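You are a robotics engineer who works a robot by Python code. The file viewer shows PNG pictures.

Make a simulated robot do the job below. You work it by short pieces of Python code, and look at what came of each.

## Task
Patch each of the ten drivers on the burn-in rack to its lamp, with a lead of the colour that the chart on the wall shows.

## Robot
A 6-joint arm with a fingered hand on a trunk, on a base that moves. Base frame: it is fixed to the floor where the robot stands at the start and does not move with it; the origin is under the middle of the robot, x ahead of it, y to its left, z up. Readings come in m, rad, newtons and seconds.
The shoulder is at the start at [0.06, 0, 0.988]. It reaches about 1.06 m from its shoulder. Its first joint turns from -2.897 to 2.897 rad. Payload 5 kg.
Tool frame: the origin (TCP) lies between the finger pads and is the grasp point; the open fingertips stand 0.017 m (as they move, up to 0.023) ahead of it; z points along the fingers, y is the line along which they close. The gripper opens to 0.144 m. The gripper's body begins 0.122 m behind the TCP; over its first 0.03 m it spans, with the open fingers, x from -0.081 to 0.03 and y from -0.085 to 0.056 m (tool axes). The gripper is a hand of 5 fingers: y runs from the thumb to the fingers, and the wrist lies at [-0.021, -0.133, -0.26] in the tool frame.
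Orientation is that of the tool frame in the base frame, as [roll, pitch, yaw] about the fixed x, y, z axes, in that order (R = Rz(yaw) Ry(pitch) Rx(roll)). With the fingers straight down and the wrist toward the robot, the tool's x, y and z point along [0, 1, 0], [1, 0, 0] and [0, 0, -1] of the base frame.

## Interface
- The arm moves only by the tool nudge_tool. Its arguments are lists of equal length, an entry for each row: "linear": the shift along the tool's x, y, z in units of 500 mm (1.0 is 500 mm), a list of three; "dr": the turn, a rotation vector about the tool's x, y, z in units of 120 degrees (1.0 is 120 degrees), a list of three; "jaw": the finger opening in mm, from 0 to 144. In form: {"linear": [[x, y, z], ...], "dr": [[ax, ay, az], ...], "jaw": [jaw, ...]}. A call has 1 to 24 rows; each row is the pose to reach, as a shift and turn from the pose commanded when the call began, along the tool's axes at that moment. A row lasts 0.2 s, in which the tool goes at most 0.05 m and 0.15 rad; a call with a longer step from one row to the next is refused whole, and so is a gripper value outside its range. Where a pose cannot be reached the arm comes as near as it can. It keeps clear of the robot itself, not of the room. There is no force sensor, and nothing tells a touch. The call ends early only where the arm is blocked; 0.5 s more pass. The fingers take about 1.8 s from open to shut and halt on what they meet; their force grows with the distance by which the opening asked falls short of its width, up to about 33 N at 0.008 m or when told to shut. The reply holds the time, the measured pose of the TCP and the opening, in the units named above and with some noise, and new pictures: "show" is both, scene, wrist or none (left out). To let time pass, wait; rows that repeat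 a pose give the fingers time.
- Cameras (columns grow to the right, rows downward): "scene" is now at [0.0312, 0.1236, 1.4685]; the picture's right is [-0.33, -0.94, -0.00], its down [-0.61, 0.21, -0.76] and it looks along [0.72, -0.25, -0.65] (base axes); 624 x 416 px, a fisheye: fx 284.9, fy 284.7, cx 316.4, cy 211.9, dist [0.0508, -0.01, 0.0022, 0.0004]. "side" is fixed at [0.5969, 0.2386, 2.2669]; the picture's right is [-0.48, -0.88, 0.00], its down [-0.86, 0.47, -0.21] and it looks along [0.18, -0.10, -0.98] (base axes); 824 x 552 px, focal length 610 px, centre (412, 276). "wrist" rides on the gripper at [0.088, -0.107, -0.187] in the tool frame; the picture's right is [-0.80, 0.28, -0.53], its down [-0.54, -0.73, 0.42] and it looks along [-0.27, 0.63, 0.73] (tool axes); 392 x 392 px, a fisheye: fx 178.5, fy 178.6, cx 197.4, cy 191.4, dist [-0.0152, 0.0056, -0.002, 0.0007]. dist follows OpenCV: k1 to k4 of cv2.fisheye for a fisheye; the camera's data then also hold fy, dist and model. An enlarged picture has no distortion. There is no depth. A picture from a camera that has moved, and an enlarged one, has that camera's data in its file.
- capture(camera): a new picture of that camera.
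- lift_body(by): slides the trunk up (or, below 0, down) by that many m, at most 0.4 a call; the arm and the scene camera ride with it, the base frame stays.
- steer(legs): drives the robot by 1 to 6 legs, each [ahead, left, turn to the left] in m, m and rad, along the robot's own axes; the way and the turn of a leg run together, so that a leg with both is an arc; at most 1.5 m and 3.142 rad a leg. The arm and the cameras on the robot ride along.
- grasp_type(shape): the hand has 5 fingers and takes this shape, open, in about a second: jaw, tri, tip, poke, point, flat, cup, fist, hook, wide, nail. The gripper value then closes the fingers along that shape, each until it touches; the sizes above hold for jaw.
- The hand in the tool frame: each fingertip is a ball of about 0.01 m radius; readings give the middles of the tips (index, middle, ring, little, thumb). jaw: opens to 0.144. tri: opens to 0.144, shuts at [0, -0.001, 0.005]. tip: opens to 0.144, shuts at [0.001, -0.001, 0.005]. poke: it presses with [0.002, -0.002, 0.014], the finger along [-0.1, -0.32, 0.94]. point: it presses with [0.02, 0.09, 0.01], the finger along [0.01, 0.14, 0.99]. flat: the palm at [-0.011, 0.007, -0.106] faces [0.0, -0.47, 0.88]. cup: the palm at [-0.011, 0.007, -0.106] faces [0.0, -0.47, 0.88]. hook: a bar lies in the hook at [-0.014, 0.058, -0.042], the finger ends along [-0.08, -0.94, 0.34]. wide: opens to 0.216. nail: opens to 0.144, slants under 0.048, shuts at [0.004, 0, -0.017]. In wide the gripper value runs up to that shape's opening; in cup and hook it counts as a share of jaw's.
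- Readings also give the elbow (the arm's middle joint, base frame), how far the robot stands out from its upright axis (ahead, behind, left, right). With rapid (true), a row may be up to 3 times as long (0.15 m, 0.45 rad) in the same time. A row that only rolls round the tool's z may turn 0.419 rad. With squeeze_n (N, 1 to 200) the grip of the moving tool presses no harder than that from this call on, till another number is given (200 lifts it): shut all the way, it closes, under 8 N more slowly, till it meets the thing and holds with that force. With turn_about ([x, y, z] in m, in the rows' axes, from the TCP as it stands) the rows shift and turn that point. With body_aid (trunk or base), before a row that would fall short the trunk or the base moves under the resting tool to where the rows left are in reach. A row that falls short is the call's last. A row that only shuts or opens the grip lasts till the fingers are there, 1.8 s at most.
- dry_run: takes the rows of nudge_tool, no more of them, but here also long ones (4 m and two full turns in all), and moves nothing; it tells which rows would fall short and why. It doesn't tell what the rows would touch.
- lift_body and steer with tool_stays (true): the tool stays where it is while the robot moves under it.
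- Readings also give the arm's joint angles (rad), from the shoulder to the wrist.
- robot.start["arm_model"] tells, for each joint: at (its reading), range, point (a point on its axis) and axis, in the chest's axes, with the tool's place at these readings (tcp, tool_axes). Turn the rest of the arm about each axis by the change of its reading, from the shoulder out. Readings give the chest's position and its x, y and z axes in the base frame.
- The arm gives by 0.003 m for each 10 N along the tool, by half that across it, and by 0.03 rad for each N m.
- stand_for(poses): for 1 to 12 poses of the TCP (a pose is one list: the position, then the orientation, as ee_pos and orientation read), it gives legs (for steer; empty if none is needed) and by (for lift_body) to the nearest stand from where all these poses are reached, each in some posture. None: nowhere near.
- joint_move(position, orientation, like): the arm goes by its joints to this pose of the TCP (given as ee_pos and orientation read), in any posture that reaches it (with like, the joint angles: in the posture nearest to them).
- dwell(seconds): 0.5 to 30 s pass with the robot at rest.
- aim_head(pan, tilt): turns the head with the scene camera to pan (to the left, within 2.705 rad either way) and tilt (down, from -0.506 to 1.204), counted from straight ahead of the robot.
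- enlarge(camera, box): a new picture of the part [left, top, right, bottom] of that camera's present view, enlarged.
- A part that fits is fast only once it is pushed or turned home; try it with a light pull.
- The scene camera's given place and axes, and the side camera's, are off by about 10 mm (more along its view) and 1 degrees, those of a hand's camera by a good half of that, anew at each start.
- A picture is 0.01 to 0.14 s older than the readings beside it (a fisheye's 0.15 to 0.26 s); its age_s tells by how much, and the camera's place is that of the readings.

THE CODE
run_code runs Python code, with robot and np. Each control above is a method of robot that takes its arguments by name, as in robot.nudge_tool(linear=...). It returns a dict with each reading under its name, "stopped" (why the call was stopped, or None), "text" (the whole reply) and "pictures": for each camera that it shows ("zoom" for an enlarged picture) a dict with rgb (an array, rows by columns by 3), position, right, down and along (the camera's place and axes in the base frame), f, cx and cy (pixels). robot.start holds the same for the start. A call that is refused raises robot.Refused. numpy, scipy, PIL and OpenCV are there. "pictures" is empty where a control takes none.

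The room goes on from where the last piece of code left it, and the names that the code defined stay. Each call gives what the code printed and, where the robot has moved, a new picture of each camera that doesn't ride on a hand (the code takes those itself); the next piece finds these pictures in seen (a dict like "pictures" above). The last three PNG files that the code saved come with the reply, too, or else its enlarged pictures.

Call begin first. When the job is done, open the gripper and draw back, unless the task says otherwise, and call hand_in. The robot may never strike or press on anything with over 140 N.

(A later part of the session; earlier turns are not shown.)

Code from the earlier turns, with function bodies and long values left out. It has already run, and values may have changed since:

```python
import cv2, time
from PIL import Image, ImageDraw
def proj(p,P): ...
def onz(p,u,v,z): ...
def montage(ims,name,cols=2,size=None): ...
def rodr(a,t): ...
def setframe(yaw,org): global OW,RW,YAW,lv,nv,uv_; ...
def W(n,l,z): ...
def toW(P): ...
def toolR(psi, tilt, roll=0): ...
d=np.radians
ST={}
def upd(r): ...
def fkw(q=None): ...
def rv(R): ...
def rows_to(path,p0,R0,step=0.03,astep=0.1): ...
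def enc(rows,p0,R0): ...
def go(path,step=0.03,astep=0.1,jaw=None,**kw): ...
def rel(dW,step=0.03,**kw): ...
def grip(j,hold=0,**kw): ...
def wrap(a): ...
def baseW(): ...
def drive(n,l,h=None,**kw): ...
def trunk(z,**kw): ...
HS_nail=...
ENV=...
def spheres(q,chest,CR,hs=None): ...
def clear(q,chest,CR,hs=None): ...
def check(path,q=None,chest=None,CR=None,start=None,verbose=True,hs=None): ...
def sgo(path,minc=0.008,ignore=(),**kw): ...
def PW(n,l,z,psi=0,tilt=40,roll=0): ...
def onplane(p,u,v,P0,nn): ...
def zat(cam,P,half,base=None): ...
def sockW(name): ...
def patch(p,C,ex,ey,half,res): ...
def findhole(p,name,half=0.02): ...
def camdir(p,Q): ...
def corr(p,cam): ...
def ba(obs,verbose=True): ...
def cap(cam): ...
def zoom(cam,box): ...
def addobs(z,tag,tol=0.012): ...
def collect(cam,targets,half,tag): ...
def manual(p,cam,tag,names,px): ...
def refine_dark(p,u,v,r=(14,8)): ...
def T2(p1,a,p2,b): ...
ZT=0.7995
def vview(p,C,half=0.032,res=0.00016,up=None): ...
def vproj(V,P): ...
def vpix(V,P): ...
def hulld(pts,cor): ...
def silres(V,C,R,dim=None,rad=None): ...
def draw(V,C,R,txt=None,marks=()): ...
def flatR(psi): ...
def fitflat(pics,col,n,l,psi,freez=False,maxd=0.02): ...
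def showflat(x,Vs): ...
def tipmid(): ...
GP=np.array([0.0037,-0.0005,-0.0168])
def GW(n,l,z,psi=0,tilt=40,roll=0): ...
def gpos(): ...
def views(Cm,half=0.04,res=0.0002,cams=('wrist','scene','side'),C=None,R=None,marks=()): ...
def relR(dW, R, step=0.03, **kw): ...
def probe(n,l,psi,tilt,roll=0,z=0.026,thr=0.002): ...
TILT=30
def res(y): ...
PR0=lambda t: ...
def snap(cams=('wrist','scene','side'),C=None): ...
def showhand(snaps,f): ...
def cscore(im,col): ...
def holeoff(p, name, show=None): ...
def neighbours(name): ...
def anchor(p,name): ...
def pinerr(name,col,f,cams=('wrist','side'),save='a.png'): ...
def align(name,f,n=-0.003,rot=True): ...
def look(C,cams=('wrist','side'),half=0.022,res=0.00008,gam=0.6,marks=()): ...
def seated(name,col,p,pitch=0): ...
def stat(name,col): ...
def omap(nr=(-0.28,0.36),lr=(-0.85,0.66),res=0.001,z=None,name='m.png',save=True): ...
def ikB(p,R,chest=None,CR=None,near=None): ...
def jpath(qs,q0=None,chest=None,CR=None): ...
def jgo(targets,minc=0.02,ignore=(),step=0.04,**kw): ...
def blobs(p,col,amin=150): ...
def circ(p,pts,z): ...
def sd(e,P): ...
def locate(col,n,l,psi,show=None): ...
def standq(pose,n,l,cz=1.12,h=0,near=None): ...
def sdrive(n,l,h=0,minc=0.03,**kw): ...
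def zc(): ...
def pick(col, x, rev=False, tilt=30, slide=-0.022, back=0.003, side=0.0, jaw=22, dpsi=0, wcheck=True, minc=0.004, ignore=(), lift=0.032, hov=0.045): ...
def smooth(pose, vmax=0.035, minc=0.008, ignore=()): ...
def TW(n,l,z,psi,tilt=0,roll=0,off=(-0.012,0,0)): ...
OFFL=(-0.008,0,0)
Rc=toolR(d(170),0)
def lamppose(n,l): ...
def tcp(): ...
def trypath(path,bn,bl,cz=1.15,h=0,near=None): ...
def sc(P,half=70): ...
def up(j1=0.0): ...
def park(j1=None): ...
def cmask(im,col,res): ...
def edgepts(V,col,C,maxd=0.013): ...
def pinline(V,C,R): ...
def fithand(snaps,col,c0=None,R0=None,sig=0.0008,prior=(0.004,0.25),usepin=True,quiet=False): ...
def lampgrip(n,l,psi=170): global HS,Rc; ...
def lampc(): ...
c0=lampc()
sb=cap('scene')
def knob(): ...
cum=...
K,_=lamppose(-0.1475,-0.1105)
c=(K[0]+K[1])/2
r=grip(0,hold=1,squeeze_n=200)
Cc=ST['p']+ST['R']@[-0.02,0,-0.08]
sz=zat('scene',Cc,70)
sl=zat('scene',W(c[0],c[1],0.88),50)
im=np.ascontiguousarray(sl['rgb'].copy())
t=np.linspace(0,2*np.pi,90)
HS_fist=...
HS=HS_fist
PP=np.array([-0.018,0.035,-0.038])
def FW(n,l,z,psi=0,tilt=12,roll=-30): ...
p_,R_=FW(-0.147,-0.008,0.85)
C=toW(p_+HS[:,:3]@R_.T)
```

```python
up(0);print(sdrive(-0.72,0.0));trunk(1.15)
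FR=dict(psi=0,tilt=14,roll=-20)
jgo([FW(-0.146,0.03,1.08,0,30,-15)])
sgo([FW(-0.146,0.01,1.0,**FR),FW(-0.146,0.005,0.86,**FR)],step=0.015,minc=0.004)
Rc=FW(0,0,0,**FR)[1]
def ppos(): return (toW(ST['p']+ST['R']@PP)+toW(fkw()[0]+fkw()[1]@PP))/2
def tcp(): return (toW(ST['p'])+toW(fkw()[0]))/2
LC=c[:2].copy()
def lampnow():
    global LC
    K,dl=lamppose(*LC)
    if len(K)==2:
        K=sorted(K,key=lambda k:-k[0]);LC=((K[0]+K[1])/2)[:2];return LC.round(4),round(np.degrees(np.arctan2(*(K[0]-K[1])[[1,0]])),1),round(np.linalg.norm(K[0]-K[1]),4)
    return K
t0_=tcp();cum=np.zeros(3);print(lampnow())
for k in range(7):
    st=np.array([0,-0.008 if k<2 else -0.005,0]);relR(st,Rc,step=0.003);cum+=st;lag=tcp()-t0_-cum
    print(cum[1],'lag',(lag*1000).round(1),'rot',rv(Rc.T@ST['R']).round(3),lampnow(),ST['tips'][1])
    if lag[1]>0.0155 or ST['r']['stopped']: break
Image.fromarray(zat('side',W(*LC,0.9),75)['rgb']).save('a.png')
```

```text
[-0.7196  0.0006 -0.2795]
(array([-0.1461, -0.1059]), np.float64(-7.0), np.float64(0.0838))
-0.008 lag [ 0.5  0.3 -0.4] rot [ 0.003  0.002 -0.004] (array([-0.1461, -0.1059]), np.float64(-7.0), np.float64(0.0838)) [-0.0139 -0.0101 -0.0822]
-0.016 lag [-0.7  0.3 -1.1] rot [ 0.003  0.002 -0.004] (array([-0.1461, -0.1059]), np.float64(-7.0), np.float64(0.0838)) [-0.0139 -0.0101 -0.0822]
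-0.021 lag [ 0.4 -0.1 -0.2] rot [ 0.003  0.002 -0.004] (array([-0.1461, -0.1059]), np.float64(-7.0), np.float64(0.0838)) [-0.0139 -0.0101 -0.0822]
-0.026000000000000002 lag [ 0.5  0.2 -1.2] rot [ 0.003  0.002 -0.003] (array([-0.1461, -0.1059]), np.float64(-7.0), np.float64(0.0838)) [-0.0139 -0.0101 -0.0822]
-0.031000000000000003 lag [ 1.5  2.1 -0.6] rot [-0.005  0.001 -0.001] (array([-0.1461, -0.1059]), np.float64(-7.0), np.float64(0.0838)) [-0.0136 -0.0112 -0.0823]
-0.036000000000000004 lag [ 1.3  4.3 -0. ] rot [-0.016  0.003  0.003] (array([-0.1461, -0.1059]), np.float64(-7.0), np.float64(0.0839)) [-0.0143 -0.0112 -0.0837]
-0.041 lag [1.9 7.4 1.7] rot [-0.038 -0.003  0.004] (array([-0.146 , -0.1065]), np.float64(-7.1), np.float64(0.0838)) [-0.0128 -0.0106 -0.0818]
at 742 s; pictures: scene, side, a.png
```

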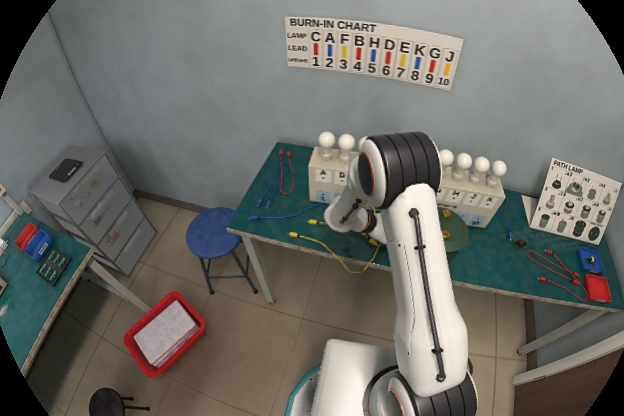

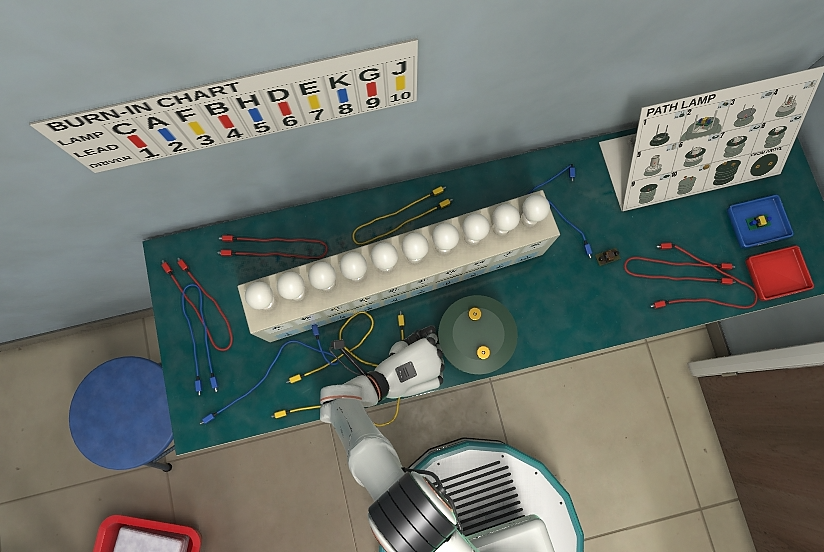

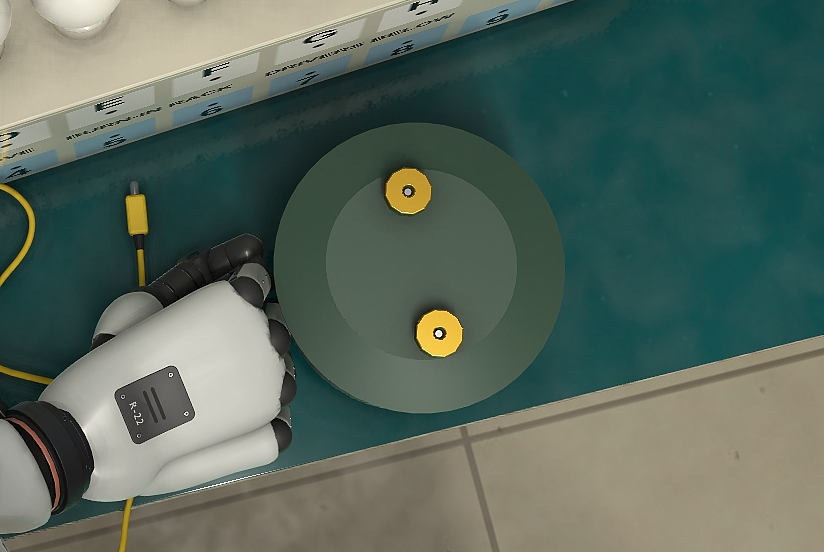

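```python
pp0=ppos();L0=LC.copy()
for k in range(5):
    st=np.array([0,-0.004,0]);relR(st,Rc,step=0.002);cum+=st;lag=tcp()-t0_-cum;ln=lampnow()
    print(round(cum[1],3),'lag',(lag*1000).round(1),'rot',rv(Rc.T@ST['R']).round(3),'fist',((ppos()-pp0)*1000).round(1),'knobs',((LC-L0)*1000).round(1),ln[1:])
    if lag[1]>0.0135 or ST['r']['stopped'] or (L0-LC)[1]>(pp0-ppos())[1]+0.008: break
Image.fromarray(zat('wrist',W(*LC,0.86),80)['rgb']).resize((600,600)).save('a.png')
```

```text
-0.045 lag [1.9 7.4 1.5] rot [-0.058 -0.003  0.006] fist [-0.2 -3.   0.1] knobs [ 0.4 -3.5] (np.float64(-7.3), np.float64(0.0839))
-0.049 lag [2.4 9.  3. ] rot [-0.066 -0.005  0.002] fist [ 0.4 -5.1  1.8] knobs [ 0.3 -5.8] (np.float64(-7.3), np.float64(0.0839))
-0.053 lag [1.5 5.8 1.3] rot [-0.054 -0.004  0.004] fist [ -0.5 -12.9  -0.1] knobs [  0.1 -13.2] (np.float64(-7.1), np.float64(0.0838))
-0.057 lag [2.5 7.5 3.5] rot [-0.057 -0.003  0.006] fist [  0.5 -14.9   2.2] knobs [  0.4 -15.3] (np.float64(-7.2), np.float64(0.0839))
-0.061 lag [2.3 7.7 2.9] rot [-0.057 -0.003  0.006] fist [  0.2 -18.7   1.5] knobs [  0.5 -18.6] (np.float64(-7.4), np.float64(0.0839))
at 746 s; pictures: scene, side, a.png
```

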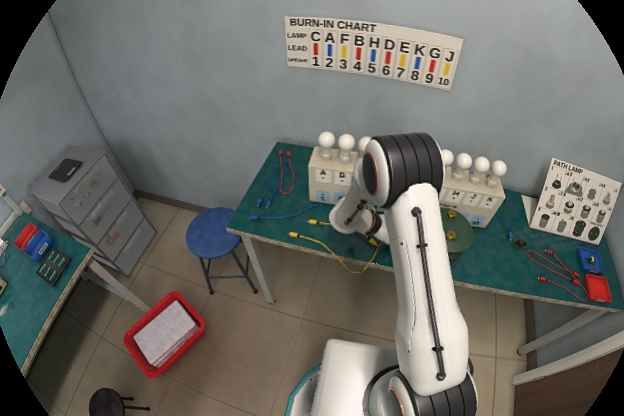

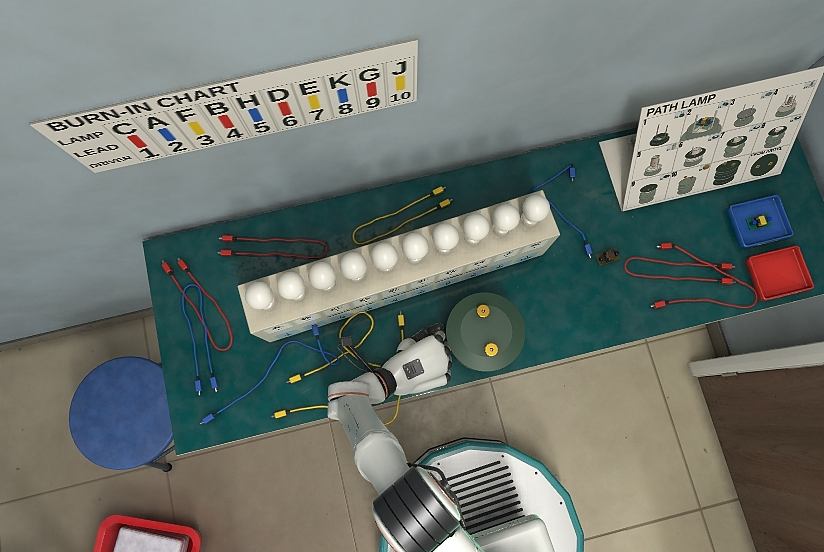

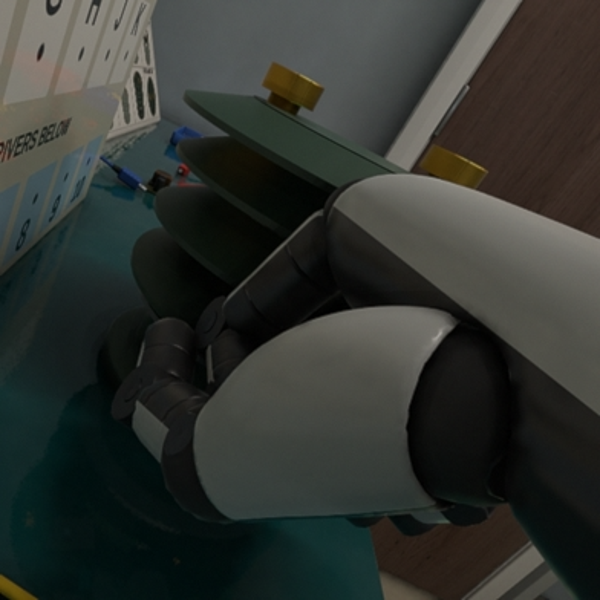

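```python
def pushlamp(goal,sgn,nsteps,off0,ds=0.015,nfun=None):
    # sgn -1: push right, +1: push left; off0: the fist's n relative to the lamp's when it ran straight
    global cum
    for k in range(nsteps):
        rem=(goal-LC[1])*sgn
        if rem<0.003: break
        s=min(ds,rem);nd=nfun(LC[1]+sgn*0.06);slope=np.clip((nd-LC[0])/0.06,-0.25,0.25)
        off=ppos()[0]-LC[0]-off0
        dn=np.clip(slope*s+0.35*(-0.04*slope-off),-0.004,0.004)
        c_=check([(ST['p']+RW@np.array([dn,sgn*s,0]),ST['R'])],verbose=False)
        bad={a:v for a,v in c_['worst'].items() if v[0]<0.004 and a!='lamp'}
        if bad or not c_['ok']: print('halt',bad,c_['ok']);break
        Lp=LC.copy();pp=ppos();st=np.array([dn,sgn*s,0]);relR(st,Rc,step=0.003);cum+=st;lag=tcp()-t0_-cum;ln=lampnow()
        print('lamp',ln,'off',round((ppos()[0]-LC[0]-off0)*1000,1),'lag',(lag*1000).round(0),'d',((LC-Lp)*1000).round(0),round((ppos()-pp)[1]*1000))
        if len(ln)!=3 or abs(lag[1])>0.0135 or ST['r']['stopped'] or abs((LC-Lp)[1])>abs((ppos()-pp)[1])+0.006 or LC[0]<-0.2268+0.0704*LC[1]+0.055: print('stop');break
off0=ppos()[0]-LC[0];print(off0)
nright=lambda l: np.interp(-l,[0.1,0.4],[-0.146,-0.174])
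pushlamp(-0.25,-1,10,off0,nfun=nright)
```

```text
0.00041762924279897806
lamp (array([-0.1458, -0.1431]), np.float64(-7.0), np.float64(0.0838)) off -1.1 lag [1. 5. 1.] d [ -0. -18.] -18
lamp (array([-0.1451, -0.1529]), np.float64(-7.3), np.float64(0.0839)) off -0.7 lag [2. 9. 4.] d [  1. -10.] -10
lamp (array([-0.1455, -0.1702]), np.float64(-7.0), np.float64(0.0839)) off -1.5 lag [1. 7. 3.] d [ -0. -17.] -18
lamp (array([-0.145 , -0.1873]), np.float64(-7.1), np.float64(0.0839)) off -1.5 lag [1. 6. 3.] d [  0. -17.] -16
lamp (array([-0.1444, -0.1998]), np.float64(-7.5), np.float64(0.0839)) off -0.6 lag [2. 7. 3.] d [  1. -12.] -14
lamp (array([-0.1442, -0.2175]), np.float64(-7.6), np.float64(0.0838)) off -2.0 lag [1. 5. 1.] d [  0. -18.] -17
lamp (array([-0.1439, -0.2317]), np.float64(-7.5), np.float64(0.0838)) off -0.9 lag [2. 6. 1.] d [  0. -14.] -14
lamp (array([-0.1442, -0.2485]), np.float64(-7.0), np.float64(0.0839)) off -1.9 lag [0. 4. 1.] d [ -0. -17.] -17
at 759 s; pictures: scene, side, 1079_zoom.png, 1082_zoom.png, 1085_zoom.png
```

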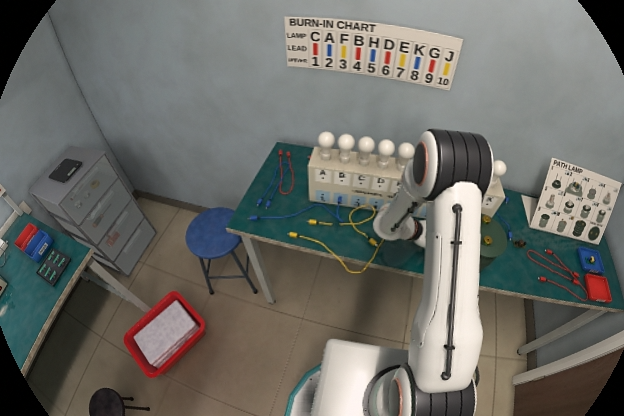

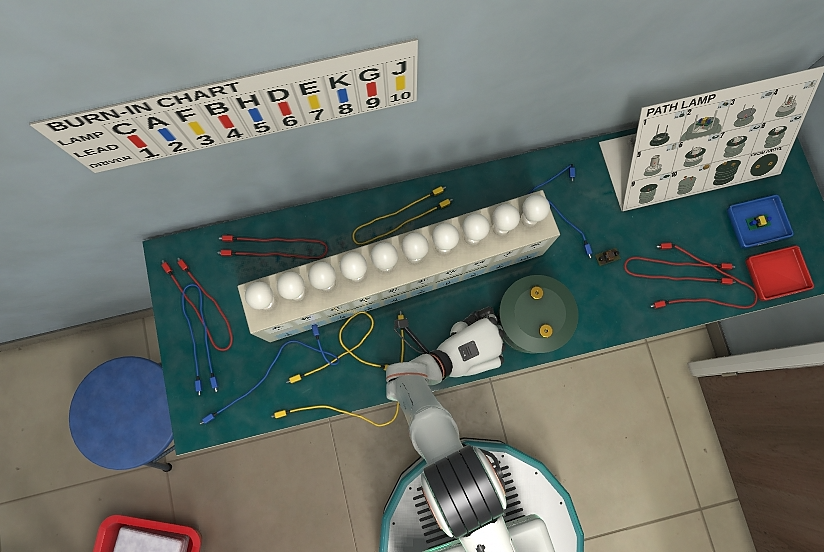

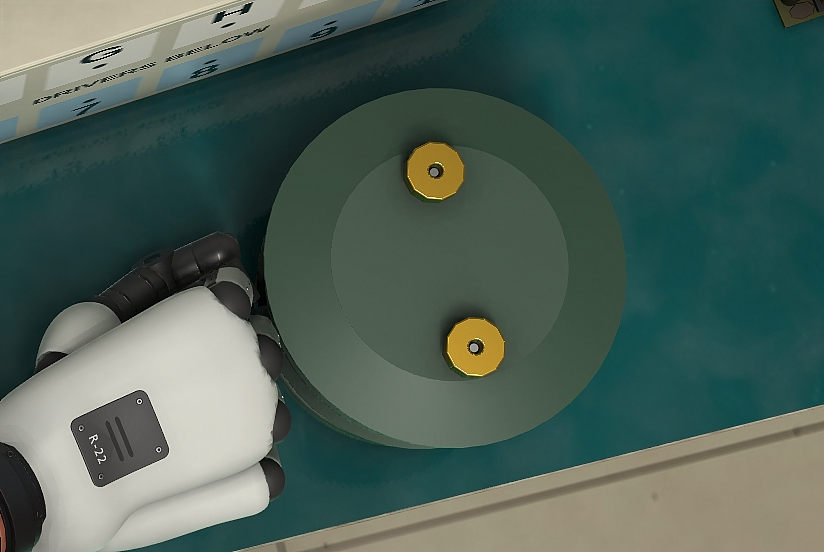

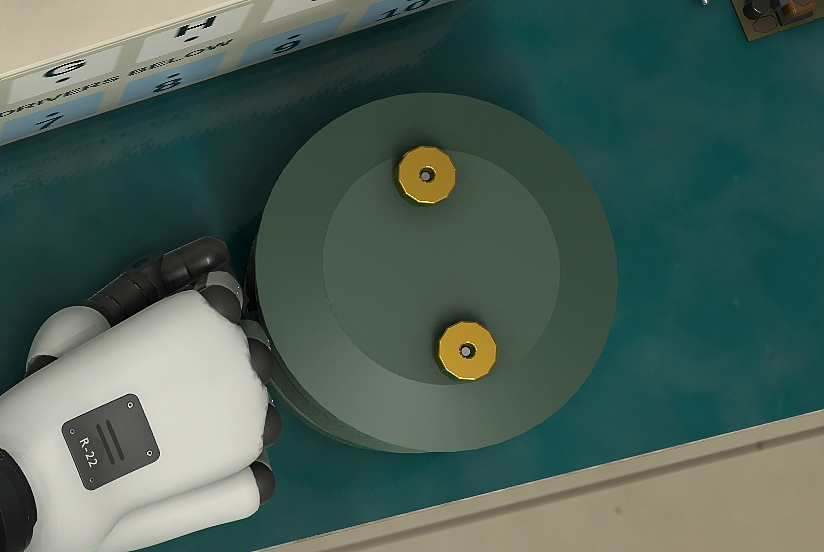

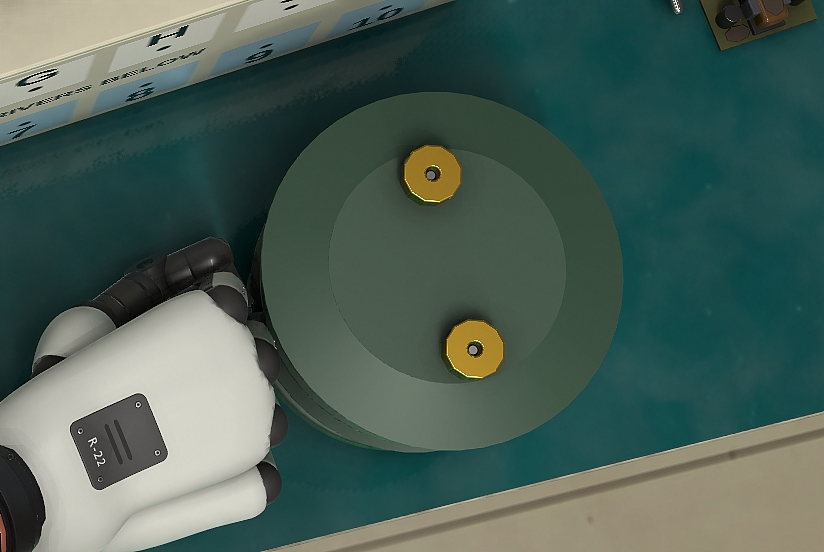

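```python
def pushlamp(goal,sgn,nsteps,off0,ds=0.015,nfun=None):
    global cum
    for k in range(nsteps):
        rem=(goal-LC[1])*sgn
        if rem<0.003: break
        s=min(ds,rem);nd=nfun(LC[1]+sgn*0.06);dn=np.clip((nd-LC[0])/0.06,-0.2,0.2)*s
        c_=check([(ST['p']+RW@np.array([dn,sgn*s,0]),ST['R'])],verbose=False)
        bad={a:v for a,v in c_['worst'].items() if v[0]<0.004 and a!='lamp'}
        if bad or not c_['ok']: print('halt',bad,c_['ok']);break
        Lp=LC.copy();pp=ppos();st=np.array([dn,sgn*s,0]);relR(st,Rc,step=0.003);cum+=st;lag=tcp()-t0_-cum;ln=lampnow();off=ppos()[0]-LC[0]-off0
        print('lamp',ln[0],ln[1] if len(ln)==3 else '','off',round(off*1000,1),'lag',(lag*1000).round(0),'d',((LC-Lp)*1000).round(0),round((ppos()-pp)[1]*1000))
        if len(ln)!=3 or abs(off)>0.014 or abs(lag[1])>0.0135 or ST['r']['stopped'] or abs((LC-Lp)[1])>abs((ppos()-pp)[1])+0.006 or LC[0]<-0.2268+0.0704*LC[1]+0.055: print('stop');break
pushlamp(-0.455,-1,16,off0,nfun=nright)
Image.fromarray(zat('side',W(*LC,0.9),75)['rgb']).save('a.png')
```

```text
lamp [-0.145  -0.2619] -5.9 off -3.8 lag [1. 5. 1.] d [ -1. -13.] -14
lamp [-0.1462 -0.2769] -4.3 off -6.3 lag [0. 4. 1.] d [ -1. -15.] -15
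lamp [-0.1466 -0.2918] -2.7 off -8.8 lag [0. 5. 2.] d [ -0. -15.] -14
lamp [-0.1471 -0.3075] -1.7 off -10.6 lag [1. 5. 1.] d [ -0. -16.] -15
lamp [-0.1481 -0.3213] -0.2 off -12.5 lag [1. 4. 2.] d [ -1. -14.] -16
lamp [-0.1487 -0.3356] 1.4 off -16.0 lag [-0.  5.  0.] d [ -1. -14.] -14
stop
at 769 s; pictures: scene, side, a.png
```

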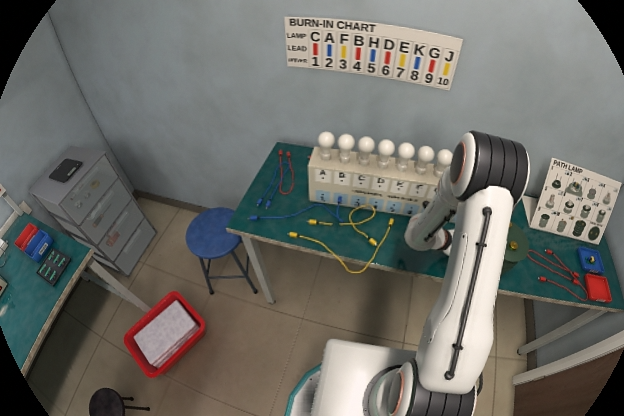

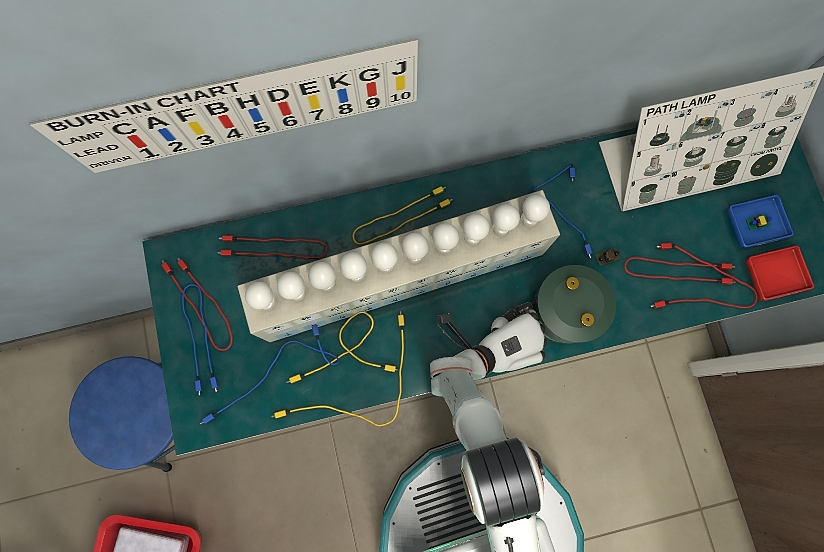

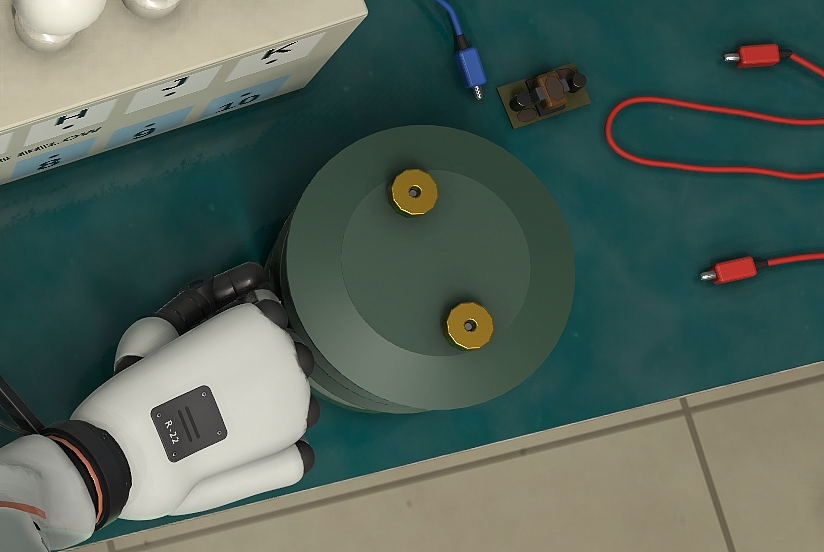

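```python
relR([0,0.025,0],Rc,step=0.005);ENV['lamp']=('cyl',*LC,0.087,0.972)
FR=dict(psi=5,tilt=18,roll=-20);Rc=FW(0,0,0,**FR)[1]
tg=FW(LC[0]+0.034,LC[1]+0.108,0.862,**FR);check([tg])
sgo([tg],step=0.01,ignore=('lamp',),minc=0.004)
t0_=tcp();cum=np.zeros(3)
for k in range(3):
    st=np.array([0,-0.008,0]);relR(st,Rc,step=0.003);cum+=st;print(((tcp()-t0_-cum)*1000).round(1),lampnow())
off0=ppos()[0]-LC[0];print(off0)
pushlamp(-0.455,-1,10,off0,nfun=nright)
Image.fromarray(zat('side',W(*LC,0.9),75)['rgb']).save('a.png')
```

```text
ik True jump 0.07 lim [2.84 1.28 0.51 1.03 1.73 2.76] j6 -1.1 {'table': (0.037, 'h1'), 'lamp': (0.004, 'h5')}
[ 0.  -0.6  1.2] (array([-0.1485, -0.3367]), np.float64(1.1), np.float64(0.0838))
[-0.2  0.1  1.6] (array([-0.1485, -0.3368]), np.float64(1.2), np.float64(0.0838))
[-0.4 -0.   1.2] (array([-0.1485, -0.3367]), np.float64(1.2), np.float64(0.0838))
0.03258231488585406
lamp [-0.1485 -0.3369] 1.1 off -0.4 lag [2. 5. 1.] d [-0. -0.] -9
lamp [-0.1522 -0.352 ] 2.1 off -1.8 lag [1. 7. 1.] d [ -4. -15.] -13
lamp [-0.1548 -0.3642] 2.4 off -1.6 lag [1. 8. 2.] d [ -3. -12.] -14
lamp [-0.1574 -0.3788] 2.3 off -1.4 lag [2. 8. 1.] d [ -3. -15.] -14
lamp [-0.1607 -0.3955] 2.3 off -1.6 lag [1. 9. 1.] d [ -3. -17.] -15
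lamp [-0.1635 -0.4086] 2.7 off -1.8 lag [1. 8. 1.] d [ -3. -13.] -15
lamp [-0.1663 -0.4242] 2.8 off -3.0 lag [-0.  8.  1.] d [ -3. -16.] -15
lamp [-0.1684 -0.4389] 2.2 off -1.3 lag [1. 9. 1.] d [ -2. -15.] -14
lamp [-0.1707 -0.4538] 1.5 off -0.8 lag [1. 9. 2.] d [ -2. -15.] -16
at 792 s; pictures: scene, side, a.png
```

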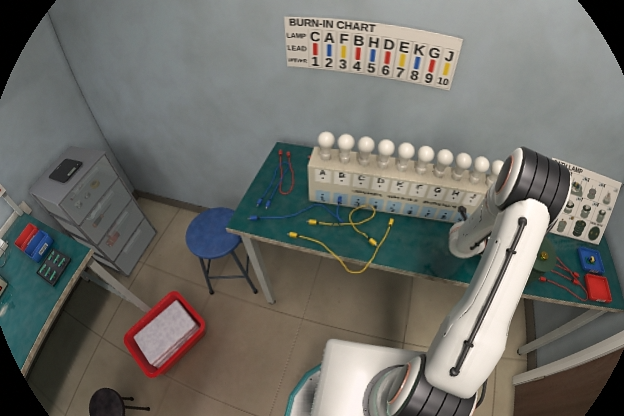

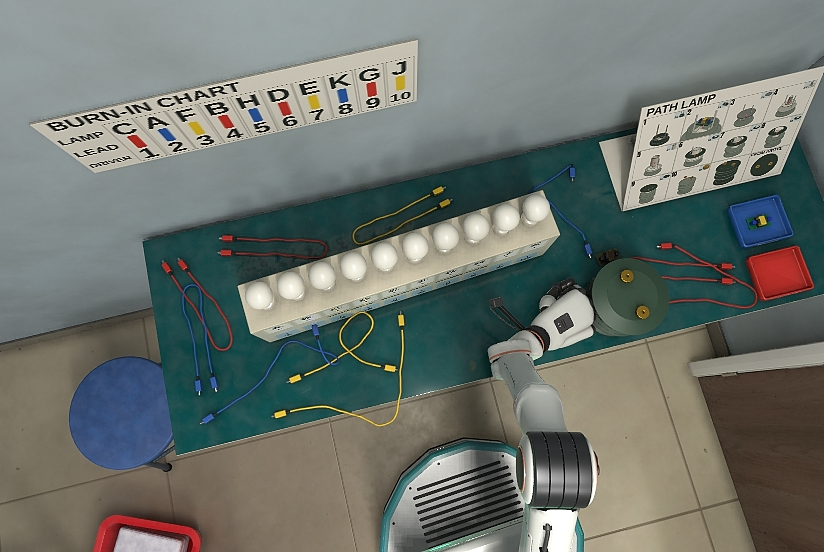

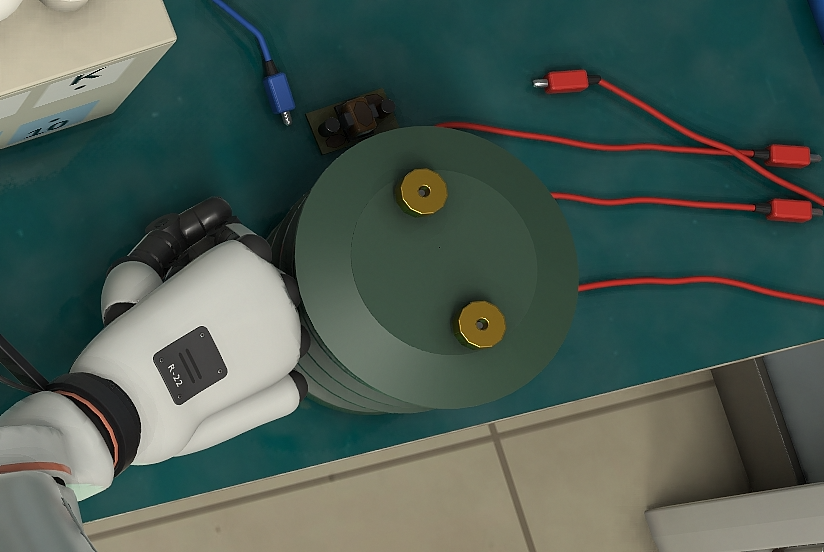

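```python
relR([0,0.03,0],Rc,step=0.005);print(lampnow());ENV['lamp']=('cyl',*LC,0.087,0.972)
sgo([FW(-0.17,-0.31,1.0,5,30,-10)],minc=0.004)
up(0.3)
upd(robot.grasp_type(shape='nail'));HS=HS_nail;grip(22,squeeze_n=8)
x=locate('y',-0.168,0.375,88);print(x)
print(sdrive(-0.78,0.15))
jgo([GW(x[0],x[1]-0.035,0.97,x[3],35)])
ims=pick('y',x,tilt=30,slide=0,back=0.004)
sn=snap(('wrist','side'));f=fithand(sn,'y');montage(ims+showhand(sn,f),'a.png',cols=3)
```

```text
(array([-0.1709, -0.4552]), np.float64(1.4), np.float64(0.0839))
[-0.1686  0.3727  0.806  87.3175  0.167 ]
[-0.7824  0.1523 -0.2795]
wrist-side diff mm [2.1 0.7] 0.3 res 0.07
land 0.0137 down 0.0121 xy err [ 1.3 -1.7] rot [ 0.    -0.002 -0.004]
gap 0.0136 0.0089
in hand(2 views): ctr(a,left,up) [3.1 0.4 1. ] roll,pitchdown,yawleft [-2.4 -3.1 -1.4] offs [ 0.  -0.9] pins [(-0.1, 9.7), (0.1, 9.8)]
at 817 s; pictures: scene, side, a.png
```

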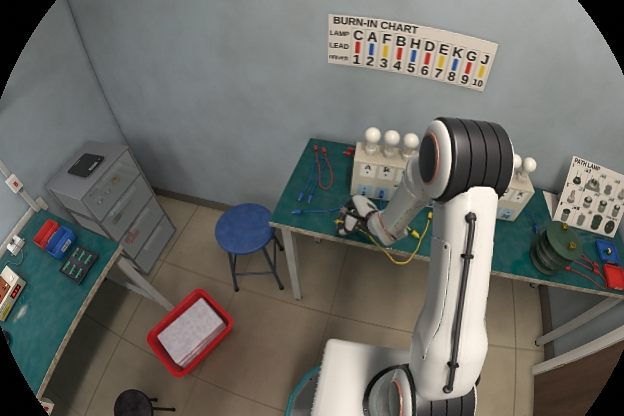

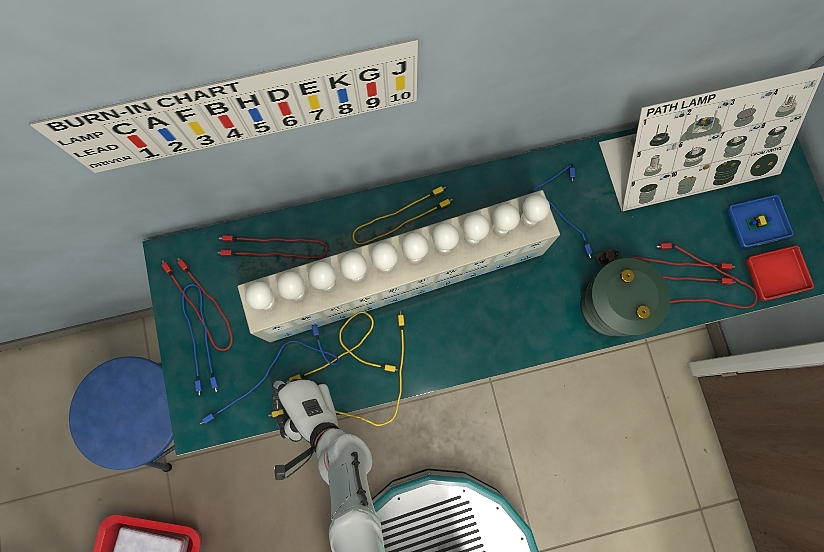

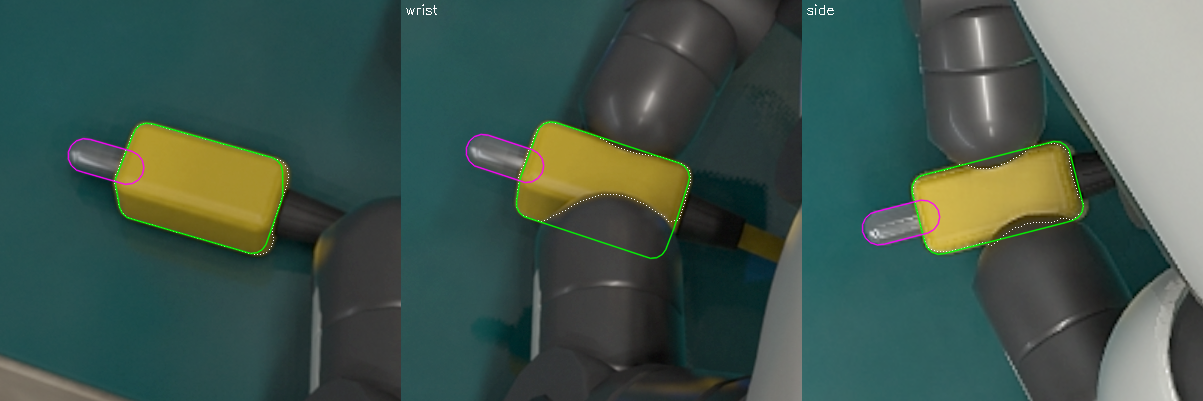

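```python
jgo([GW(-0.16,0.30,0.93,75,42),GW(-0.13,0.18,1.06,35,55),GW(-0.08,0.07,1.22,0,58)],step=0.02,ignore=('table',))
sgo([GW(-0.05,0.04,1.39,0,60)],step=0.012)
print(sdrive(-0.76,-0.1),gpos())
def lay_and_bring(name,touch,via=None):
    s=sockW(name);hn,hl=touch[0]+0.05,touch[1]
    smooth(GW(hn,hl,1.37,0,60));sgo([GW(hn,hl,1.325,0,60)],step=0.01);upd(robot.dwell(seconds=1))
    sg=np.sign(s[1]-hl)
    pth=[GW(hn,hl+sg*0.10,1.28,0,58),GW((hn-0.09)/2,hl+0.65*(s[1]-hl),1.14,0,50),GW(-0.09,s[1],0.99,0,35),GW(-0.07,s[1],s[2]+0.02,0,TILT),GW(-0.04,s[1],s[2]+0.003,0,TILT)] if via is None else via
    sgo(pth,step=0.015)
lay_and_bring(10,(-0.17,0.04))
upd(robot.aim_head(pan=-0.2,tilt=0.8))
f,tip,_=pinerr(10,'y',f)
```

```text
[-0.7578 -0.0976 -0.3941] [-0.0278 -0.2152  1.3917]
wrist [('10', [-1.6, -1.1], 0.99)]
in hand(2 views): ctr(a,left,up) [ 4.1  1.5 -1.2] roll,pitchdown,yawleft [-2.3 -3.6 -0.9] offs [ 0.1 -0. ] pins [(0.2, 8.4), (0.0, 6.6)]
tip rel. hole (n,l,z) mm [-12.7  -1.3   3.2] axis yaw/pitch-up deg [-0.7  3.7]
at 852 s; pictures: scene, side, a.png
```

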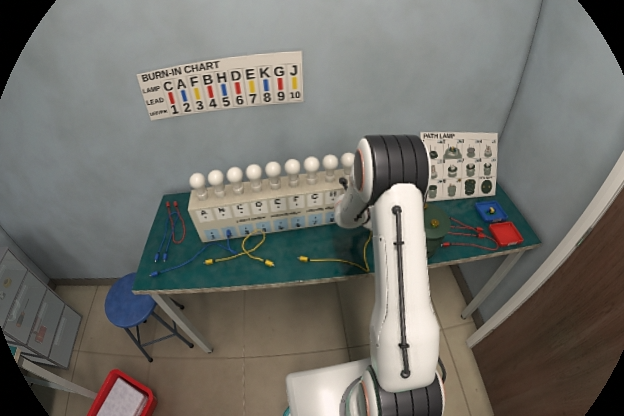

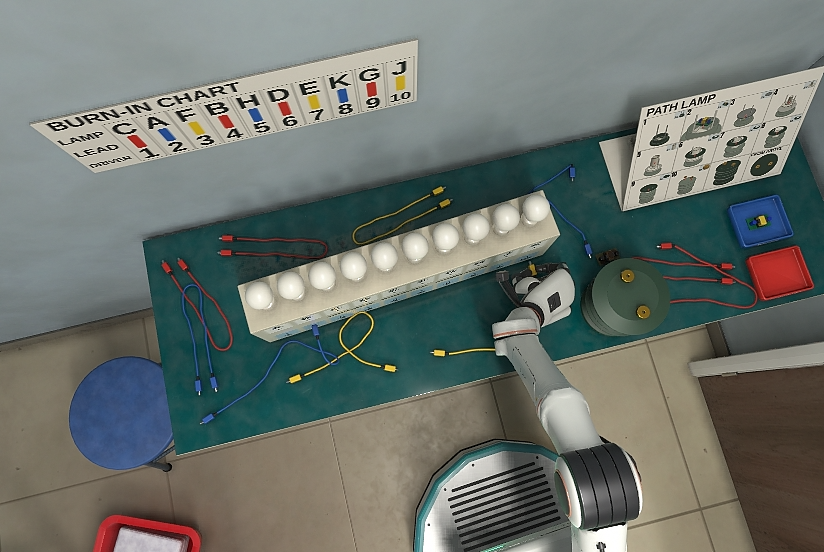

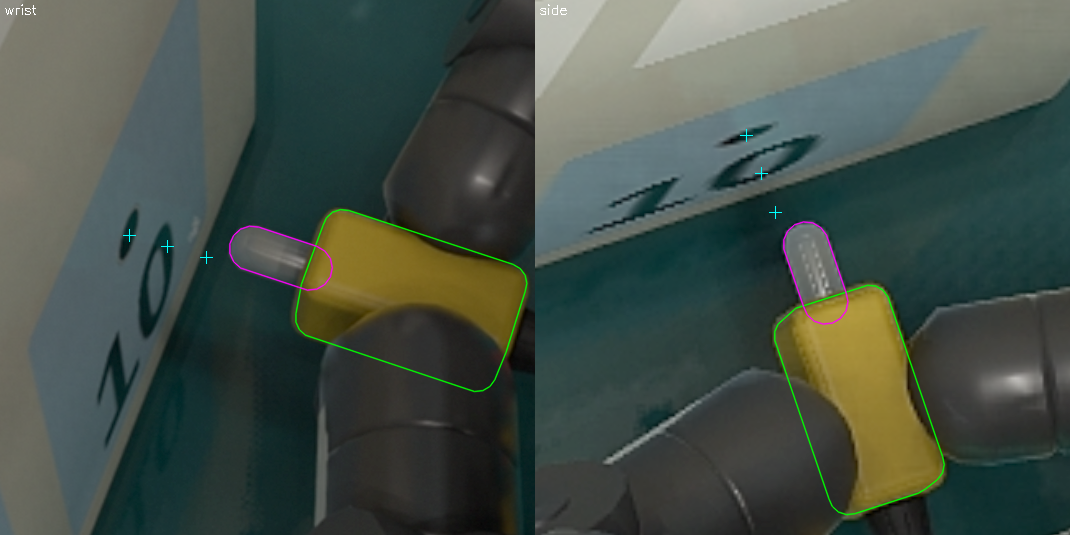

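```python
def rolled(f,deg,pose=None):
    p,R=(ST['p'],ST['R']) if pose is None else pose
    C=p+R@f[0];dR=rodr(nv,d(deg));return (C+dR@(p-C),dR@R)
sgo([rolled(f,-20,align(10,f,n=-0.008))],step=0.005,minc=0.003)
f,tip,_=pinerr(10,'y',f)
```

```text
wrist [('10', [-0.7, -0.4], 0.98)]
in hand(2 views): ctr(a,left,up) [ 4.  -0.6 -3.2] roll,pitchdown,yawleft [ 5.4 -5.4 -2.5] offs [-0.  -0.3] pins [(0.0, 7.1), (0.3, 6.7)]
tip rel. hole (n,l,z) mm [-8.  -1.4 -0.8] axis yaw/pitch-up deg [-1.1  2. ]
at 854 s; pictures: scene, side, a.png
```

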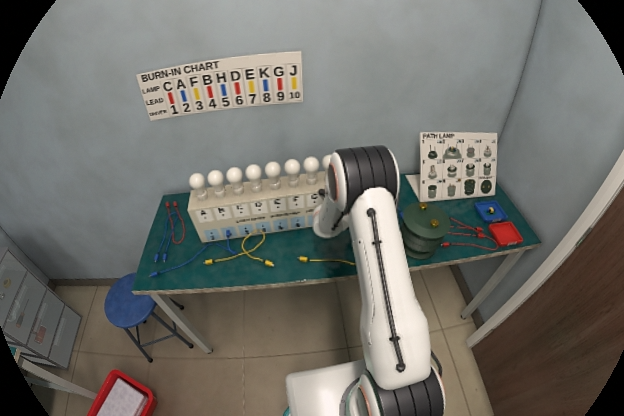

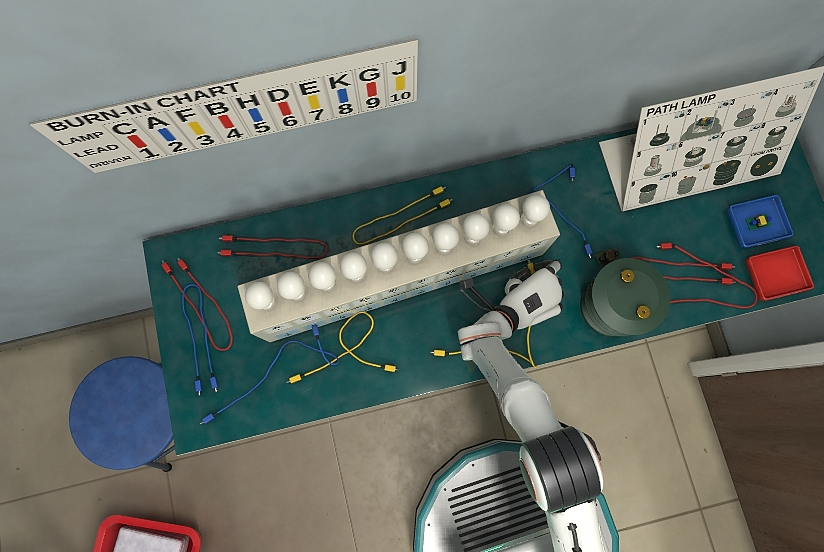

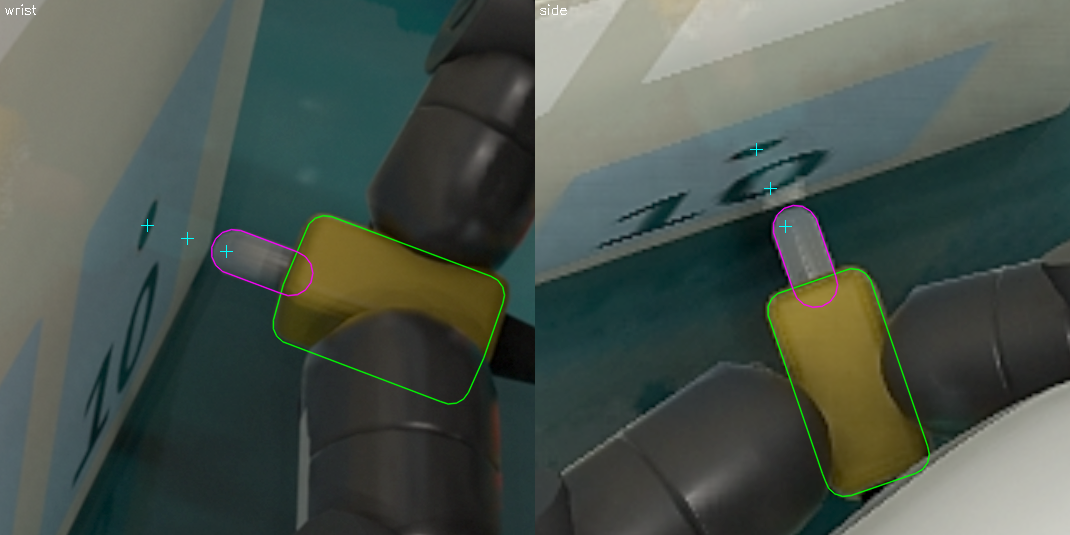

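```python
def push(name,col,n0,verbose=True,maxlag=0.0085):
    # n0: where the pin's tip stands (m, negative = before the face)
    global Rc
    Rc=ST['R'].copy();db=cap('side');S=W(*sockW(name));ims=[]
    def gp(): return (gpos()+toW(fkw()[0]+fkw()[1]@GP))/2
    g0=gp();cum=np.zeros(3);x=None;home=0;xs=[]
    def step(dn,dl=0,dz=0,meas=True):
        nonlocal cum
        relR([dn,dl,dz],Rc,step=0.0015);cum=cum+[dn,dl,dz];lag=cum[0]-(gp()-g0)[0]
        x,V,ps=seated(name,col,zat('side',S,40,db));ims.append(draw(V,*ps))
        if verbose: print('cmd %.1f lag %.1f'%((cum[0]+n0)*1000,lag*1000),'lat',(cum[1:]*1000).round(1),'depth,yaw,roll,l',x)
        return x,lag
    x,lag=step(0.004-n0,0.0003)
    for k in range(12):
        if x is None: print('plug not seen');return False,ims
        dl=np.clip(d(x[1])*0.022,-0.002,0.002)
        if x[0]>=9.6:
            home+=1
            if home>=2 or lag>0.0065: break
        if lag>maxlag: print('too stiff');return False,ims
        if k==1 and x[0]<1.2: print('not entering');return False,ims
        dn=0.0025 if abs(x[1])<4.5 else 0.001
        if x[0]>=9.6: dn=0.002
        x,lag=step(dn,dl+(0.0003 if k<2 else 0))
    ok=x is not None and x[0]>=9.6
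    x,lag=step(-lag-0.001,-0.3*cum[1])
    return ok and x is not None and x[0]>=9.4,ims
def letgo(name,col,jaw=19):
    grip(jaw,hold=1);relR([-0.006,0,0.022],Rc,step=0.008);relR([-0.04,0,0.04],Rc,step=0.02)
    x,V,ps=seated(name,col,zat('side',W(*sockW(name)),40));print(name,'after release',x);return draw(V,*ps)
grip(0,hold=1,squeeze_n=33)
sgo([rolled(f,20,align(10,f,n=-0.003))],step=0.004,minc=0.002)
ok,ims=push(10,'y',-0.003);print(ok)
if ok: ims.append(letgo(10,'y'))
montage(ims[-6:],'a.png',cols=6,size=300)
```

```text
cmd 4.0 lag 2.6 lat [0.3 0. ] depth,yaw,roll,l [ 2.2  2.7 -6.1 -0. ]
cmd 6.5 lag 3.1 lat [1.6 0. ] depth,yaw,roll,l [ 3.4  1.4 -5.6 -0.1]
cmd 9.0 lag 4.5 lat [2.5 0. ] depth,yaw,roll,l [ 4.6  0.5 -6.6 -0.1]
cmd 11.5 lag 5.1 lat [2.7 0. ] depth,yaw,roll,l [ 6.9  0.7 -7.8 -0.1]
cmd 14.0 lag 5.0 lat [2.9 0. ] depth,yaw,roll,l [ 9.6 -0.3 -8.9  0. ]
cmd 16.0 lag 6.3 lat [2.8 0. ] depth,yaw,roll,l [ 9.9  0.3 -9.  -0. ]
cmd 8.7 lag -0.5 lat [2. 0.] depth,yaw,roll,l [ 9.8 -0.2 -9.1 -0. ]
True
10 after release [ 9.1 -1.8 -1.9  0.2]
at 866 s; pictures: scene, side, a.png
```

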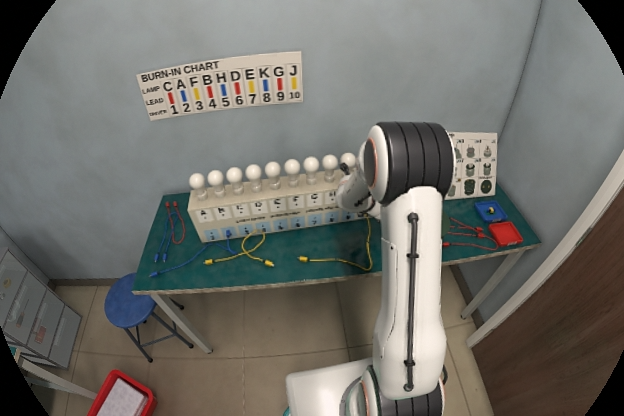

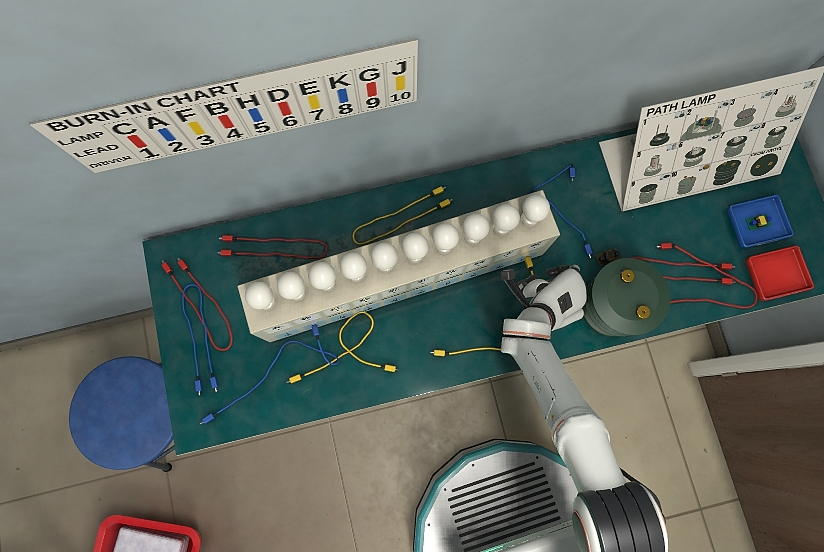

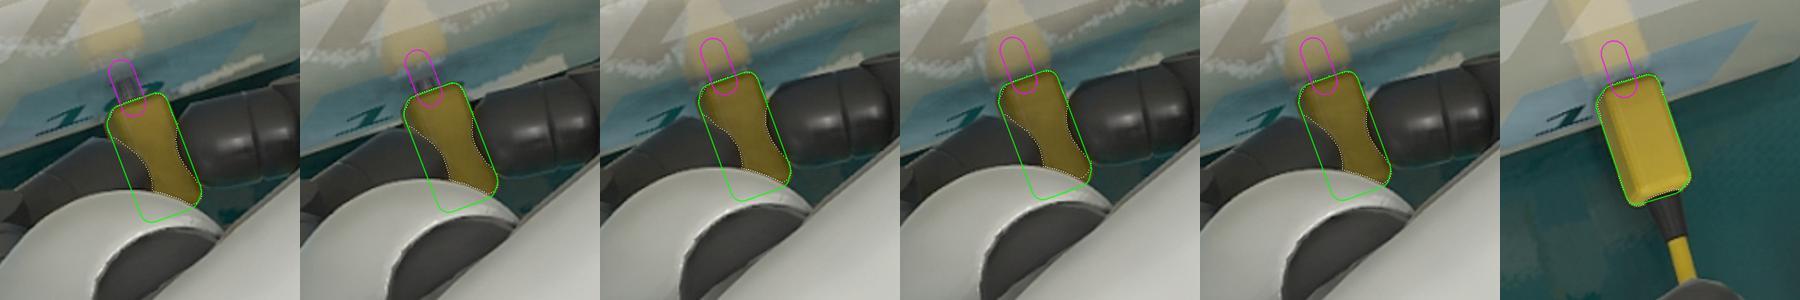

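```python
print(gpos())
S=W(*sockW(10))
montage(look(S-0.01*nv,half=0.02,res=0.00008)+look(W(*sockW(2))-0.01*nv,cams=('side',),half=0.02,res=0.00008),'a.png',cols=3)
print(seated(2,'b',zat('side',W(*sockW(2)),40))[0],seated(10,'y',zat('side',S,40))[0])
```

```text
[-0.0659 -0.2909  0.9162]
[ 9.8 -1.1  6.1  0.5] [ 9.1 -2.  -2.   0.2]
at 866 s; pictures: a.png
```

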